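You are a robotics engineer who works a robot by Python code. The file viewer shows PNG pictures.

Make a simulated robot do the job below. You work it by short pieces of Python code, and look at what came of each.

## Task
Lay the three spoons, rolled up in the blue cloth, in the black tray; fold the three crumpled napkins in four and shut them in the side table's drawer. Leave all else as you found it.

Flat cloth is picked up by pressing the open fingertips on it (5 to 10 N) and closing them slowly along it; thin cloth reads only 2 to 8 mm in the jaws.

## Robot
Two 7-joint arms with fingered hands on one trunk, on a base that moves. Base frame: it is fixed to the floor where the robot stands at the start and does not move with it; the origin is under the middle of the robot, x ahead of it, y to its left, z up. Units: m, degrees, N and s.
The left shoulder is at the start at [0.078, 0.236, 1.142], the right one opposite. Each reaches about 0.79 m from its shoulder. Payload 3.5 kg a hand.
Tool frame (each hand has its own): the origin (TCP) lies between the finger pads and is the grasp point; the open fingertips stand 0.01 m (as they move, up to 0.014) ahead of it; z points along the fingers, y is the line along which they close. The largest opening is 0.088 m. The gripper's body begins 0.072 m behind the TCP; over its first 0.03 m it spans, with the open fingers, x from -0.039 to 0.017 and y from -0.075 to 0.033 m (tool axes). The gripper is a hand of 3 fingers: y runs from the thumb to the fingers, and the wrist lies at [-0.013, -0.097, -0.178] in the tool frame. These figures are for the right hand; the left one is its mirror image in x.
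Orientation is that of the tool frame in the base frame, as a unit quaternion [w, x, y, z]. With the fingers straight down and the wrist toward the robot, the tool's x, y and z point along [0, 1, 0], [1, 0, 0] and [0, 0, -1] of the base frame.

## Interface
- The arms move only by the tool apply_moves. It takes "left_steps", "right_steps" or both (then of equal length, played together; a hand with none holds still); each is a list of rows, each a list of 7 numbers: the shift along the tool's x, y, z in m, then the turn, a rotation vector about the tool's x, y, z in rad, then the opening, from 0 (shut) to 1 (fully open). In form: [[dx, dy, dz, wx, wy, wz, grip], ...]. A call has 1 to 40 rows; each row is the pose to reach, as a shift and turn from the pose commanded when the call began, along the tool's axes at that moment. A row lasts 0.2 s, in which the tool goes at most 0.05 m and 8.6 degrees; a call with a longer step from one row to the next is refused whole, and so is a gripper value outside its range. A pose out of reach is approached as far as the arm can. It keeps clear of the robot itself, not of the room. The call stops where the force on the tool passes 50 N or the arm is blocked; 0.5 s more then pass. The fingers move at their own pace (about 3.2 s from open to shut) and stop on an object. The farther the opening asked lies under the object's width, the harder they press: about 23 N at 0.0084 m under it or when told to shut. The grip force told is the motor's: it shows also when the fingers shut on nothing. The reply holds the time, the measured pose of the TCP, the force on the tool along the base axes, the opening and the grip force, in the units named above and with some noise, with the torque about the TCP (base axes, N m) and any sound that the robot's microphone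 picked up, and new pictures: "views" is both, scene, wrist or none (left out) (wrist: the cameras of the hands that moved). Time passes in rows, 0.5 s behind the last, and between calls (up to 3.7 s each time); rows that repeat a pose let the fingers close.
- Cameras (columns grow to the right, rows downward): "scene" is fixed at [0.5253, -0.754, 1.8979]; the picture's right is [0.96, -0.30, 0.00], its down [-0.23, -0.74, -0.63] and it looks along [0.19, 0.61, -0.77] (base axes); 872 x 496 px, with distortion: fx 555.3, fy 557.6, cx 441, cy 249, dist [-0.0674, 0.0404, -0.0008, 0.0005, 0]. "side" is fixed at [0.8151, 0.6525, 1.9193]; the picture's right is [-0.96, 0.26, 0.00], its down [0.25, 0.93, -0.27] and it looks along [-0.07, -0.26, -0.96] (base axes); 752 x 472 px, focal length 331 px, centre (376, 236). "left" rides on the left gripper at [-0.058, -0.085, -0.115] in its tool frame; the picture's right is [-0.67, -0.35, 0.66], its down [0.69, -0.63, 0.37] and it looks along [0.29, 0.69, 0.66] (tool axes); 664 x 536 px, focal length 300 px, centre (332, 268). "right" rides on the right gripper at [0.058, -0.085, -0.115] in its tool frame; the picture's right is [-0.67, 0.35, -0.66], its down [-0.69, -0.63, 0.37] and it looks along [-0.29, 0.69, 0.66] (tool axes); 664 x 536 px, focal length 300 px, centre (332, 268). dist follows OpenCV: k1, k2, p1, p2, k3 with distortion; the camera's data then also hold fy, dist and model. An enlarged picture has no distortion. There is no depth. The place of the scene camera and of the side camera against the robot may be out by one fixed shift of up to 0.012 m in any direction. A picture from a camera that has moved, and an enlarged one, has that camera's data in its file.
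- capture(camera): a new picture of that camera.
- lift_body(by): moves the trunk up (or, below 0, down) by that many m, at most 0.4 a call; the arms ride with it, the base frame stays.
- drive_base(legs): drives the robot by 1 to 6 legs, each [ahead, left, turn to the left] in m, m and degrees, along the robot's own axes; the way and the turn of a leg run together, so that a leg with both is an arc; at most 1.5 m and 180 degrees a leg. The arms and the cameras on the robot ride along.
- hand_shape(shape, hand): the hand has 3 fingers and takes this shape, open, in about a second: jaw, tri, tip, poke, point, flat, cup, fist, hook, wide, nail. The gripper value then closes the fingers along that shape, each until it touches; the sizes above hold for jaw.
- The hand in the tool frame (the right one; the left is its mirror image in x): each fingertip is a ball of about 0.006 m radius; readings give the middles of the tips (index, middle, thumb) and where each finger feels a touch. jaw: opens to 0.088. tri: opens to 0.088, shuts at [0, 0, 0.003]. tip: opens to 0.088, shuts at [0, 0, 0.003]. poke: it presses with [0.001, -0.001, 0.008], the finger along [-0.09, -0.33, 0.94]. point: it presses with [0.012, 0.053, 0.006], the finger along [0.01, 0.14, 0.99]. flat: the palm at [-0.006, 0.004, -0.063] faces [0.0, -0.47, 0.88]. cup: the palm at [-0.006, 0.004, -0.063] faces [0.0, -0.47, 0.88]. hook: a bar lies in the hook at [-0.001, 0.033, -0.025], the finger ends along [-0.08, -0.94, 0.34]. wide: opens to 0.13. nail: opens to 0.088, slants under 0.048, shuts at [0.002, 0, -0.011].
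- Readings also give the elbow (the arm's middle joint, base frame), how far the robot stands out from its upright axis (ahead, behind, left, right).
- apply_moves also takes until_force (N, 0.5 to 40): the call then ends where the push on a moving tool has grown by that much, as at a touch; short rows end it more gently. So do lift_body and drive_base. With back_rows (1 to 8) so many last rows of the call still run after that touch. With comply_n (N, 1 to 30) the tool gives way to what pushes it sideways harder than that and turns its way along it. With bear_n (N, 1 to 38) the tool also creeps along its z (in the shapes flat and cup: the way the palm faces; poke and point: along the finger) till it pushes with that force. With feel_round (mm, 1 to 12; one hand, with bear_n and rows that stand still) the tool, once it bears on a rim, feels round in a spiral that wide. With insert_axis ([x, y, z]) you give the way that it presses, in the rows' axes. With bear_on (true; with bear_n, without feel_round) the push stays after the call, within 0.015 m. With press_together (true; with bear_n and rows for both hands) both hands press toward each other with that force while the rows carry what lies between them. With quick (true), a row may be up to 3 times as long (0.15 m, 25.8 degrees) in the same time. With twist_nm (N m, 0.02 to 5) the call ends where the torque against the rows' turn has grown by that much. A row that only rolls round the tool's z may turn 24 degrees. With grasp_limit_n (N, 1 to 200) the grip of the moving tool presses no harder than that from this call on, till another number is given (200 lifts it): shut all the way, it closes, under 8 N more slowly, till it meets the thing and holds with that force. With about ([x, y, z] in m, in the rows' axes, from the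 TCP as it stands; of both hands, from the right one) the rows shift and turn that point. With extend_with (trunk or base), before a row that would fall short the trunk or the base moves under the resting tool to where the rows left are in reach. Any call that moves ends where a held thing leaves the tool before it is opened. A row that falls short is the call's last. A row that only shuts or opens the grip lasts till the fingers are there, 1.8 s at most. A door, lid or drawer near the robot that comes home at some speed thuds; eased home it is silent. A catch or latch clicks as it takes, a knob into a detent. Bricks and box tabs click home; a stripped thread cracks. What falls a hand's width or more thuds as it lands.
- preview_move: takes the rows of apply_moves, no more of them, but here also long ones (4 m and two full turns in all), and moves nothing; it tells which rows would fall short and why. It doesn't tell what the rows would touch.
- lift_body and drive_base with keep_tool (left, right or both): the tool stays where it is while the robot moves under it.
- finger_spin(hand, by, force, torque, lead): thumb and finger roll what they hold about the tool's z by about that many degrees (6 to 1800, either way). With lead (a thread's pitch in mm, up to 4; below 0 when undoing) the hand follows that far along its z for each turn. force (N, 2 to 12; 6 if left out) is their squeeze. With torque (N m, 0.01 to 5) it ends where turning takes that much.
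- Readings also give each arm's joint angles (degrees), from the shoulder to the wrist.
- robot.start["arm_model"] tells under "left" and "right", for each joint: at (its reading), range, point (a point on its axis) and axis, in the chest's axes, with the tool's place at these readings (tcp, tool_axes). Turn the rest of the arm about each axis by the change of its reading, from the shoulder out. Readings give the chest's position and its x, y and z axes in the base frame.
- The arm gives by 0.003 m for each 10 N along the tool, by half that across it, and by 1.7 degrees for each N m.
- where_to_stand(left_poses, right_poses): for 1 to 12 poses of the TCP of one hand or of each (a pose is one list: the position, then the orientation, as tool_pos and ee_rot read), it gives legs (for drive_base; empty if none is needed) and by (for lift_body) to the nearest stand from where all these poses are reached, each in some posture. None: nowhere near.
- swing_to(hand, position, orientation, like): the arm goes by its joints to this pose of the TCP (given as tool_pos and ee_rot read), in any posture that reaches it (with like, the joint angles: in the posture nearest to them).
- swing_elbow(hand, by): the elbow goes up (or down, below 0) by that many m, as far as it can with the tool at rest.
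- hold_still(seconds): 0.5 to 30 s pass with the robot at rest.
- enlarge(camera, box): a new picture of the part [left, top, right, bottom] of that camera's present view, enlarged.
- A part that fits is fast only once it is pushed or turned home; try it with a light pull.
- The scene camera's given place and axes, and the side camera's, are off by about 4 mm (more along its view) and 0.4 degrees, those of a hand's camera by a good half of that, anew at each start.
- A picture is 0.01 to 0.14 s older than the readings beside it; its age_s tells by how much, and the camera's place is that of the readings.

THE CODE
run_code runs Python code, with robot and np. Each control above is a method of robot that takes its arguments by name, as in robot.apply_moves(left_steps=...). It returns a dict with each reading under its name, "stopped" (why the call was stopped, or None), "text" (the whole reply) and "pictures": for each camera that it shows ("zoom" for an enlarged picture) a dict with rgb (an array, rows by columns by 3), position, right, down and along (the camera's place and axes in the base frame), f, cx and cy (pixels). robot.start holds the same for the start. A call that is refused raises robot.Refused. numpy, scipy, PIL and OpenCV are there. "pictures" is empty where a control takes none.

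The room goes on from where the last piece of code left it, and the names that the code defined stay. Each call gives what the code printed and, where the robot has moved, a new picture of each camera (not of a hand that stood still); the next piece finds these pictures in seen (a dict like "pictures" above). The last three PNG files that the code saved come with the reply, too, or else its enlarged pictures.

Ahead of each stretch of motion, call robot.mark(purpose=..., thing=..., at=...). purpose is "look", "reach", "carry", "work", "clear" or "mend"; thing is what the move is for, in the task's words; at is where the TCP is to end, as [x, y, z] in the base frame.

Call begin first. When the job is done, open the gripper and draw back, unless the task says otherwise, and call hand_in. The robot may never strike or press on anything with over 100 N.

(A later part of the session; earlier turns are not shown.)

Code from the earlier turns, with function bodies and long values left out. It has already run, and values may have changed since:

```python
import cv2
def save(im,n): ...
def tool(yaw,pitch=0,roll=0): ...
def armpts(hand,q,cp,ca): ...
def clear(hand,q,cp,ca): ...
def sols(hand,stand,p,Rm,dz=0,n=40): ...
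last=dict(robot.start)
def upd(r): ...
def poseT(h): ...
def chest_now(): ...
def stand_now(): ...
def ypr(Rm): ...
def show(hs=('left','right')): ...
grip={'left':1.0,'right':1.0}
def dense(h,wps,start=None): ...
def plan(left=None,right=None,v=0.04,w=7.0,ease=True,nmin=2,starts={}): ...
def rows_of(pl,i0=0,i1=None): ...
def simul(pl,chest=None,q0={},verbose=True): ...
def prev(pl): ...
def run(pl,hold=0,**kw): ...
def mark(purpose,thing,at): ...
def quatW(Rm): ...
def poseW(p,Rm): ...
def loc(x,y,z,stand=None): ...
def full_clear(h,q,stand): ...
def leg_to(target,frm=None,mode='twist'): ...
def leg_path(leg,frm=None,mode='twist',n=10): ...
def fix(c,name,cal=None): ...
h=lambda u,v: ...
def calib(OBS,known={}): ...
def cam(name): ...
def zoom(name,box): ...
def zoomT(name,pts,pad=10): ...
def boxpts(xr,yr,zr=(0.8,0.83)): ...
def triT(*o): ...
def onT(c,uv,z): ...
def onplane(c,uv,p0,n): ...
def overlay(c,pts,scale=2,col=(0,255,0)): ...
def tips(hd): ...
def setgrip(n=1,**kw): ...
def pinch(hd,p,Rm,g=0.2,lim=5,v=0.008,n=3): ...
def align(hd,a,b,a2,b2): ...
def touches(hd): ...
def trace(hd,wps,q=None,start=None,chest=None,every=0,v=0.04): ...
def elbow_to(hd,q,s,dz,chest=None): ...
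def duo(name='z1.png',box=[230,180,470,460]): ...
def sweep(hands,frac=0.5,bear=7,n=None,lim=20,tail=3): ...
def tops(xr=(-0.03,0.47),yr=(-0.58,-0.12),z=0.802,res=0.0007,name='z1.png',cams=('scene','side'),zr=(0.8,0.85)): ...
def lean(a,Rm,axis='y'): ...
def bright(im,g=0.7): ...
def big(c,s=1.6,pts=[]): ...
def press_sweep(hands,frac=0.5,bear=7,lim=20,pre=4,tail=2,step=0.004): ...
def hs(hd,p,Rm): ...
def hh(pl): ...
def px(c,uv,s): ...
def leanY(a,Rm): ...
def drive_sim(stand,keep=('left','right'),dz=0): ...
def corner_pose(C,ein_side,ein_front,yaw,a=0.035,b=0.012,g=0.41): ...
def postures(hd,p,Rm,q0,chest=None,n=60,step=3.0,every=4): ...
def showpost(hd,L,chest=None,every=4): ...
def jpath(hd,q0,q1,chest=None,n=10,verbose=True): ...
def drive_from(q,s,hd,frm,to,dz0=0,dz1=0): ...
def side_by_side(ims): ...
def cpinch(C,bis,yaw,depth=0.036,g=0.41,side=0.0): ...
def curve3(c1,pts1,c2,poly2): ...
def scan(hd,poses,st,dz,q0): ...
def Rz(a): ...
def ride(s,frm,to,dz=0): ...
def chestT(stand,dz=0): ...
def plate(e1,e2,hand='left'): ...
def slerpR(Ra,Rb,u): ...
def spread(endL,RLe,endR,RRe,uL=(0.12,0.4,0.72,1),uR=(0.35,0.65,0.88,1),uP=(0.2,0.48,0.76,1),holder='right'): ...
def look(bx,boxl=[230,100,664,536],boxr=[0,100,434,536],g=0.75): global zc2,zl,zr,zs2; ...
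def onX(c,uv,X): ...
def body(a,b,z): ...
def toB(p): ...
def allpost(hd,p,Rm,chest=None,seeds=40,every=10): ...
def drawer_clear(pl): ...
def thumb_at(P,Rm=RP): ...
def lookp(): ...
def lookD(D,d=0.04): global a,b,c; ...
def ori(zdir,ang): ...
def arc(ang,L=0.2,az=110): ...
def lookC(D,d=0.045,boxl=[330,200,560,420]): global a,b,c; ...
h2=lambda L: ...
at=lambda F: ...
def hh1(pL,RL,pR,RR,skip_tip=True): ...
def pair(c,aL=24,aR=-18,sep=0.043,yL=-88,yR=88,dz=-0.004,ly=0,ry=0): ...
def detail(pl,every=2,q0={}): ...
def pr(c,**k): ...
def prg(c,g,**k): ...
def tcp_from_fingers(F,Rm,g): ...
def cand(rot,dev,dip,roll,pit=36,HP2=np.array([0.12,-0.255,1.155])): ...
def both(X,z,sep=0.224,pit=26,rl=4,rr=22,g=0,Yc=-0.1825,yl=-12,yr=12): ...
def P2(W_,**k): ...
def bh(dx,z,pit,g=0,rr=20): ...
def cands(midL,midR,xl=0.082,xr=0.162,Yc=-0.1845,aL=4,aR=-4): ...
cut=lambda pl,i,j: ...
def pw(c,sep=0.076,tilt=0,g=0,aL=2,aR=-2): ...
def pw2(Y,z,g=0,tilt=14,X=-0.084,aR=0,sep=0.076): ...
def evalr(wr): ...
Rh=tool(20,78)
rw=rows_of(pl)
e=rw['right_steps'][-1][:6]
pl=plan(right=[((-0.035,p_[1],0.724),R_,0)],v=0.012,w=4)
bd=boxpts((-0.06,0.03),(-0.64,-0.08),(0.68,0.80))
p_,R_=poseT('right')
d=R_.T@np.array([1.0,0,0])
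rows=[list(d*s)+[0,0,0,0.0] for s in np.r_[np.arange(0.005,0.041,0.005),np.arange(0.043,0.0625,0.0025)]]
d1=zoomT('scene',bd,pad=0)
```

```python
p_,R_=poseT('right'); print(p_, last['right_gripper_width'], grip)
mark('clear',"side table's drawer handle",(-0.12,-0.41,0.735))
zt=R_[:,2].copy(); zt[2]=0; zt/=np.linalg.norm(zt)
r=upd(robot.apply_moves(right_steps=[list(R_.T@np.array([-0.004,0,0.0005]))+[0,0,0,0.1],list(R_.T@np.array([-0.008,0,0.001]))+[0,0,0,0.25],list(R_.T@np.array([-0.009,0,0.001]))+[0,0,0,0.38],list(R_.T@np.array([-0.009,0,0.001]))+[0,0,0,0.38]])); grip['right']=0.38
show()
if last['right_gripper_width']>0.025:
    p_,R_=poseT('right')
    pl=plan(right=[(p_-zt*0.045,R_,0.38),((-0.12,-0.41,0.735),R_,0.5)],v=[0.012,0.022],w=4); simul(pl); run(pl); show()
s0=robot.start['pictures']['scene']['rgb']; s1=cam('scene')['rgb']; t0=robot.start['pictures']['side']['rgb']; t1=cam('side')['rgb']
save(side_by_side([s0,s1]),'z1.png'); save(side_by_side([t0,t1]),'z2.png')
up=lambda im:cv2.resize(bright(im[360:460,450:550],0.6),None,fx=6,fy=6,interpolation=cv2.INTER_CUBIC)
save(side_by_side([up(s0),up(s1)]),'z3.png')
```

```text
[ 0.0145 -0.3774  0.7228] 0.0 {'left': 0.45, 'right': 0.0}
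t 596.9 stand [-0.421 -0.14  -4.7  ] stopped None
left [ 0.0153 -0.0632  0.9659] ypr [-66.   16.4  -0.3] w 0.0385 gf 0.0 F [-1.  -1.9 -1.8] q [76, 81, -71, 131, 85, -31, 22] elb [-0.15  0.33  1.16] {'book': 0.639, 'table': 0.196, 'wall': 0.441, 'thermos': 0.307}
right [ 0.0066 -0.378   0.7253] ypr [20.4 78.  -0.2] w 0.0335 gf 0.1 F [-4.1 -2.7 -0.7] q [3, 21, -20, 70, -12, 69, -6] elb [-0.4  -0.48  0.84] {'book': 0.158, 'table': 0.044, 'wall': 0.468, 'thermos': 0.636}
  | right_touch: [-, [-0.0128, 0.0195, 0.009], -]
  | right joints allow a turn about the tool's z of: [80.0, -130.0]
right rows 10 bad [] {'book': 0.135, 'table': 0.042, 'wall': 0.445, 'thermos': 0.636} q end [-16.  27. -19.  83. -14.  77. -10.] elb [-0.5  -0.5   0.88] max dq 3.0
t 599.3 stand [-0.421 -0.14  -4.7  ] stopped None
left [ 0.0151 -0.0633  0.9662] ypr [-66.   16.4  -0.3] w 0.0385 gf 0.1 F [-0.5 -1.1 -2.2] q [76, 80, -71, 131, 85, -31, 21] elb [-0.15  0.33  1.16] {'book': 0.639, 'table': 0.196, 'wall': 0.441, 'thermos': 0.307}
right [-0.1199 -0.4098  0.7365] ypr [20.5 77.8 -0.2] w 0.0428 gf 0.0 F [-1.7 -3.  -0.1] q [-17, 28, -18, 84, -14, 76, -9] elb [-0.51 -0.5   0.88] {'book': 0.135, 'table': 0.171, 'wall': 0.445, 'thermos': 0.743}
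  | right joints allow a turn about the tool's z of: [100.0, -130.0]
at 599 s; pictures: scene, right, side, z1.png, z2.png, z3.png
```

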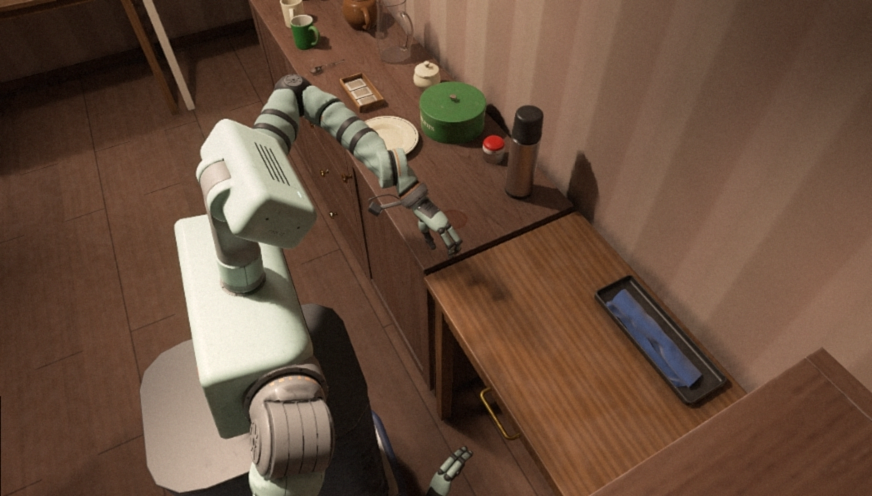

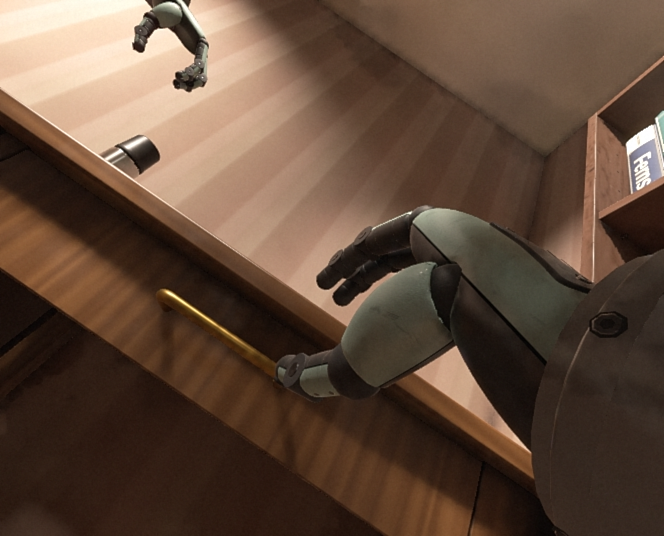

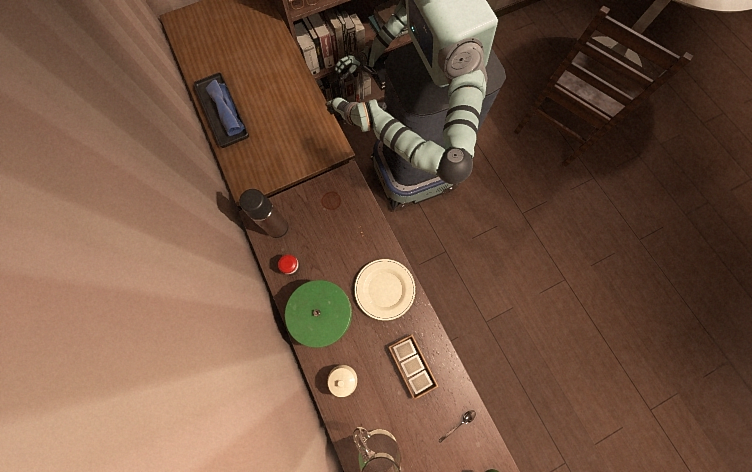

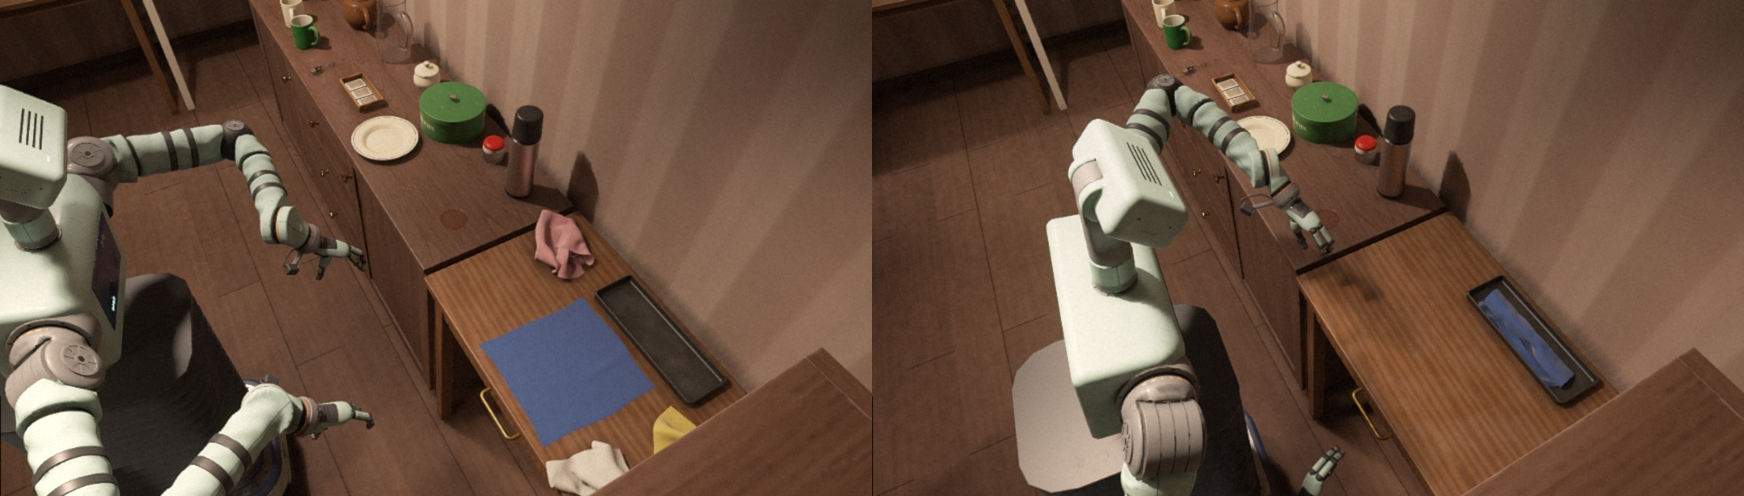

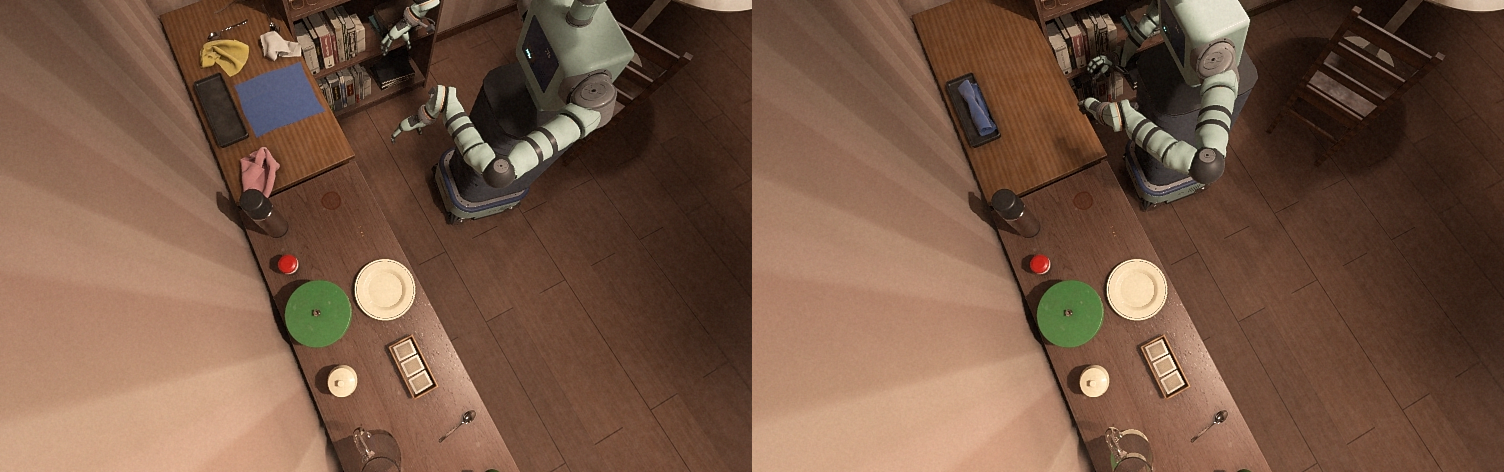

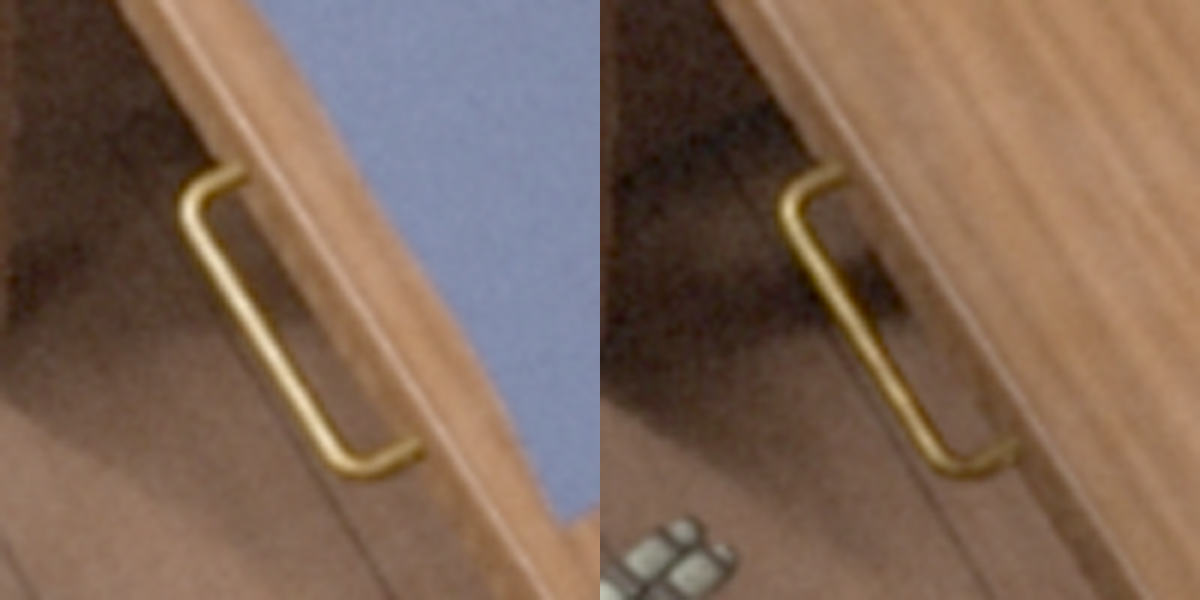

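```python
bt=boxpts((0.32,0.445),(-0.565,-0.235),(0.80,0.85))
a=zoomT('scene',bt,pad=2); c=zoomT('side',bt,pad=2)
save(side_by_side([bright(a['rgb'],0.75),bright(c['rgb'],0.75)]),'z1.png'); save(bright(cam('right')['rgb'],0.55),'z2.png'); show()
```

```text
t 599.3 stand [-0.421 -0.14  -4.7  ] stopped None
left [ 0.0151 -0.0633  0.9662] ypr [-66.   16.4  -0.3] w 0.0385 gf 0.1 F [-0.5 -1.1 -2.2] q [76, 80, -71, 131, 85, -31, 21] elb [-0.15  0.33  1.16] {'book': 0.639, 'table': 0.196, 'wall': 0.441, 'thermos': 0.307}
right [-0.1199 -0.4098  0.7365] ypr [20.5 77.8 -0.2] w 0.0428 gf 0.0 F [-1.7 -3.  -0.1] q [-17, 28, -18, 84, -14, 76, -9] elb [-0.51 -0.5   0.88] {'book': 0.135, 'table': 0.171, 'wall': 0.445, 'thermos': 0.743}
  | right joints allow a turn about the tool's z of: [100.0, -130.0]
at 599 s; pictures: z1.png, z2.png
```

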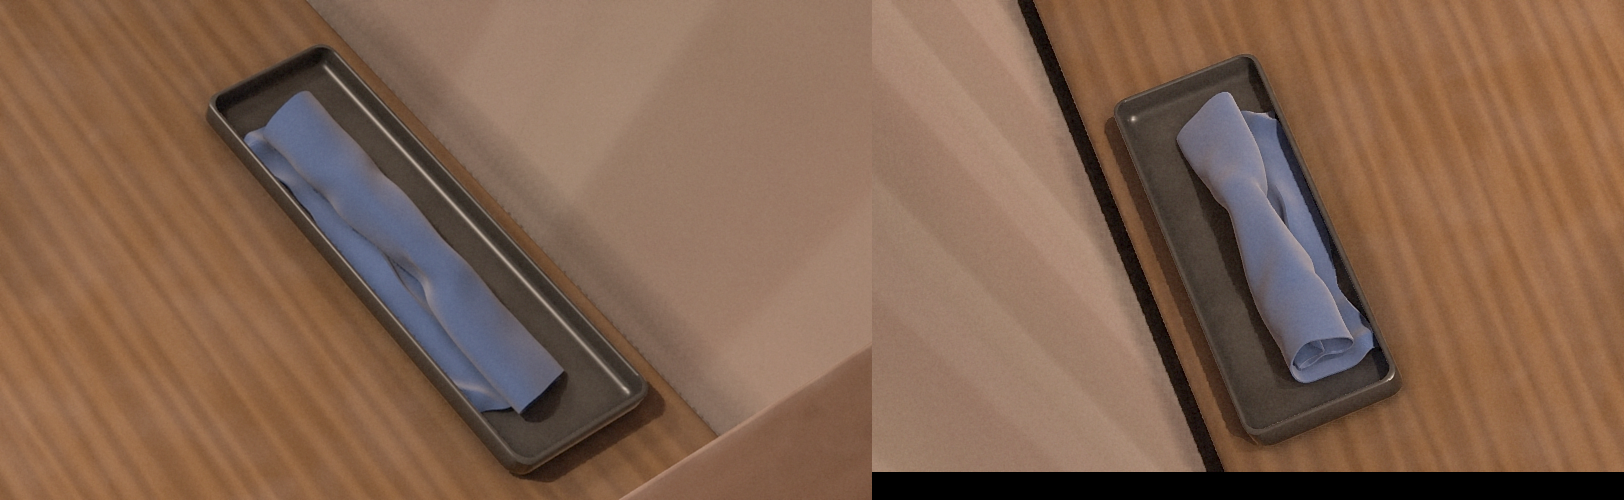

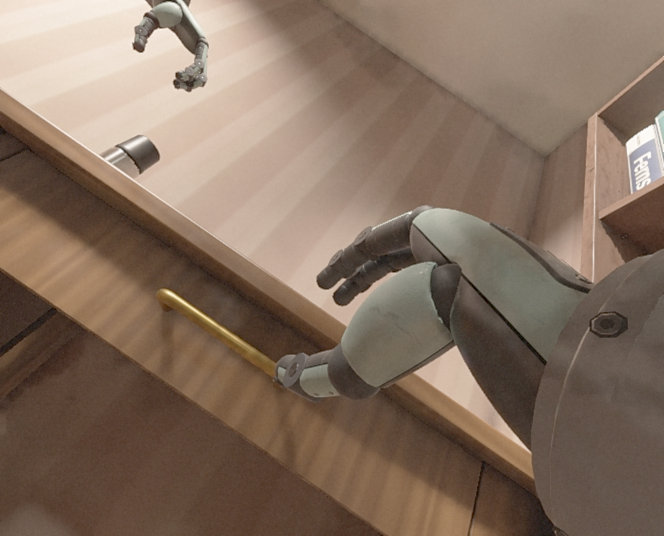

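Request:
hand_in()

```text
Handed in.
```

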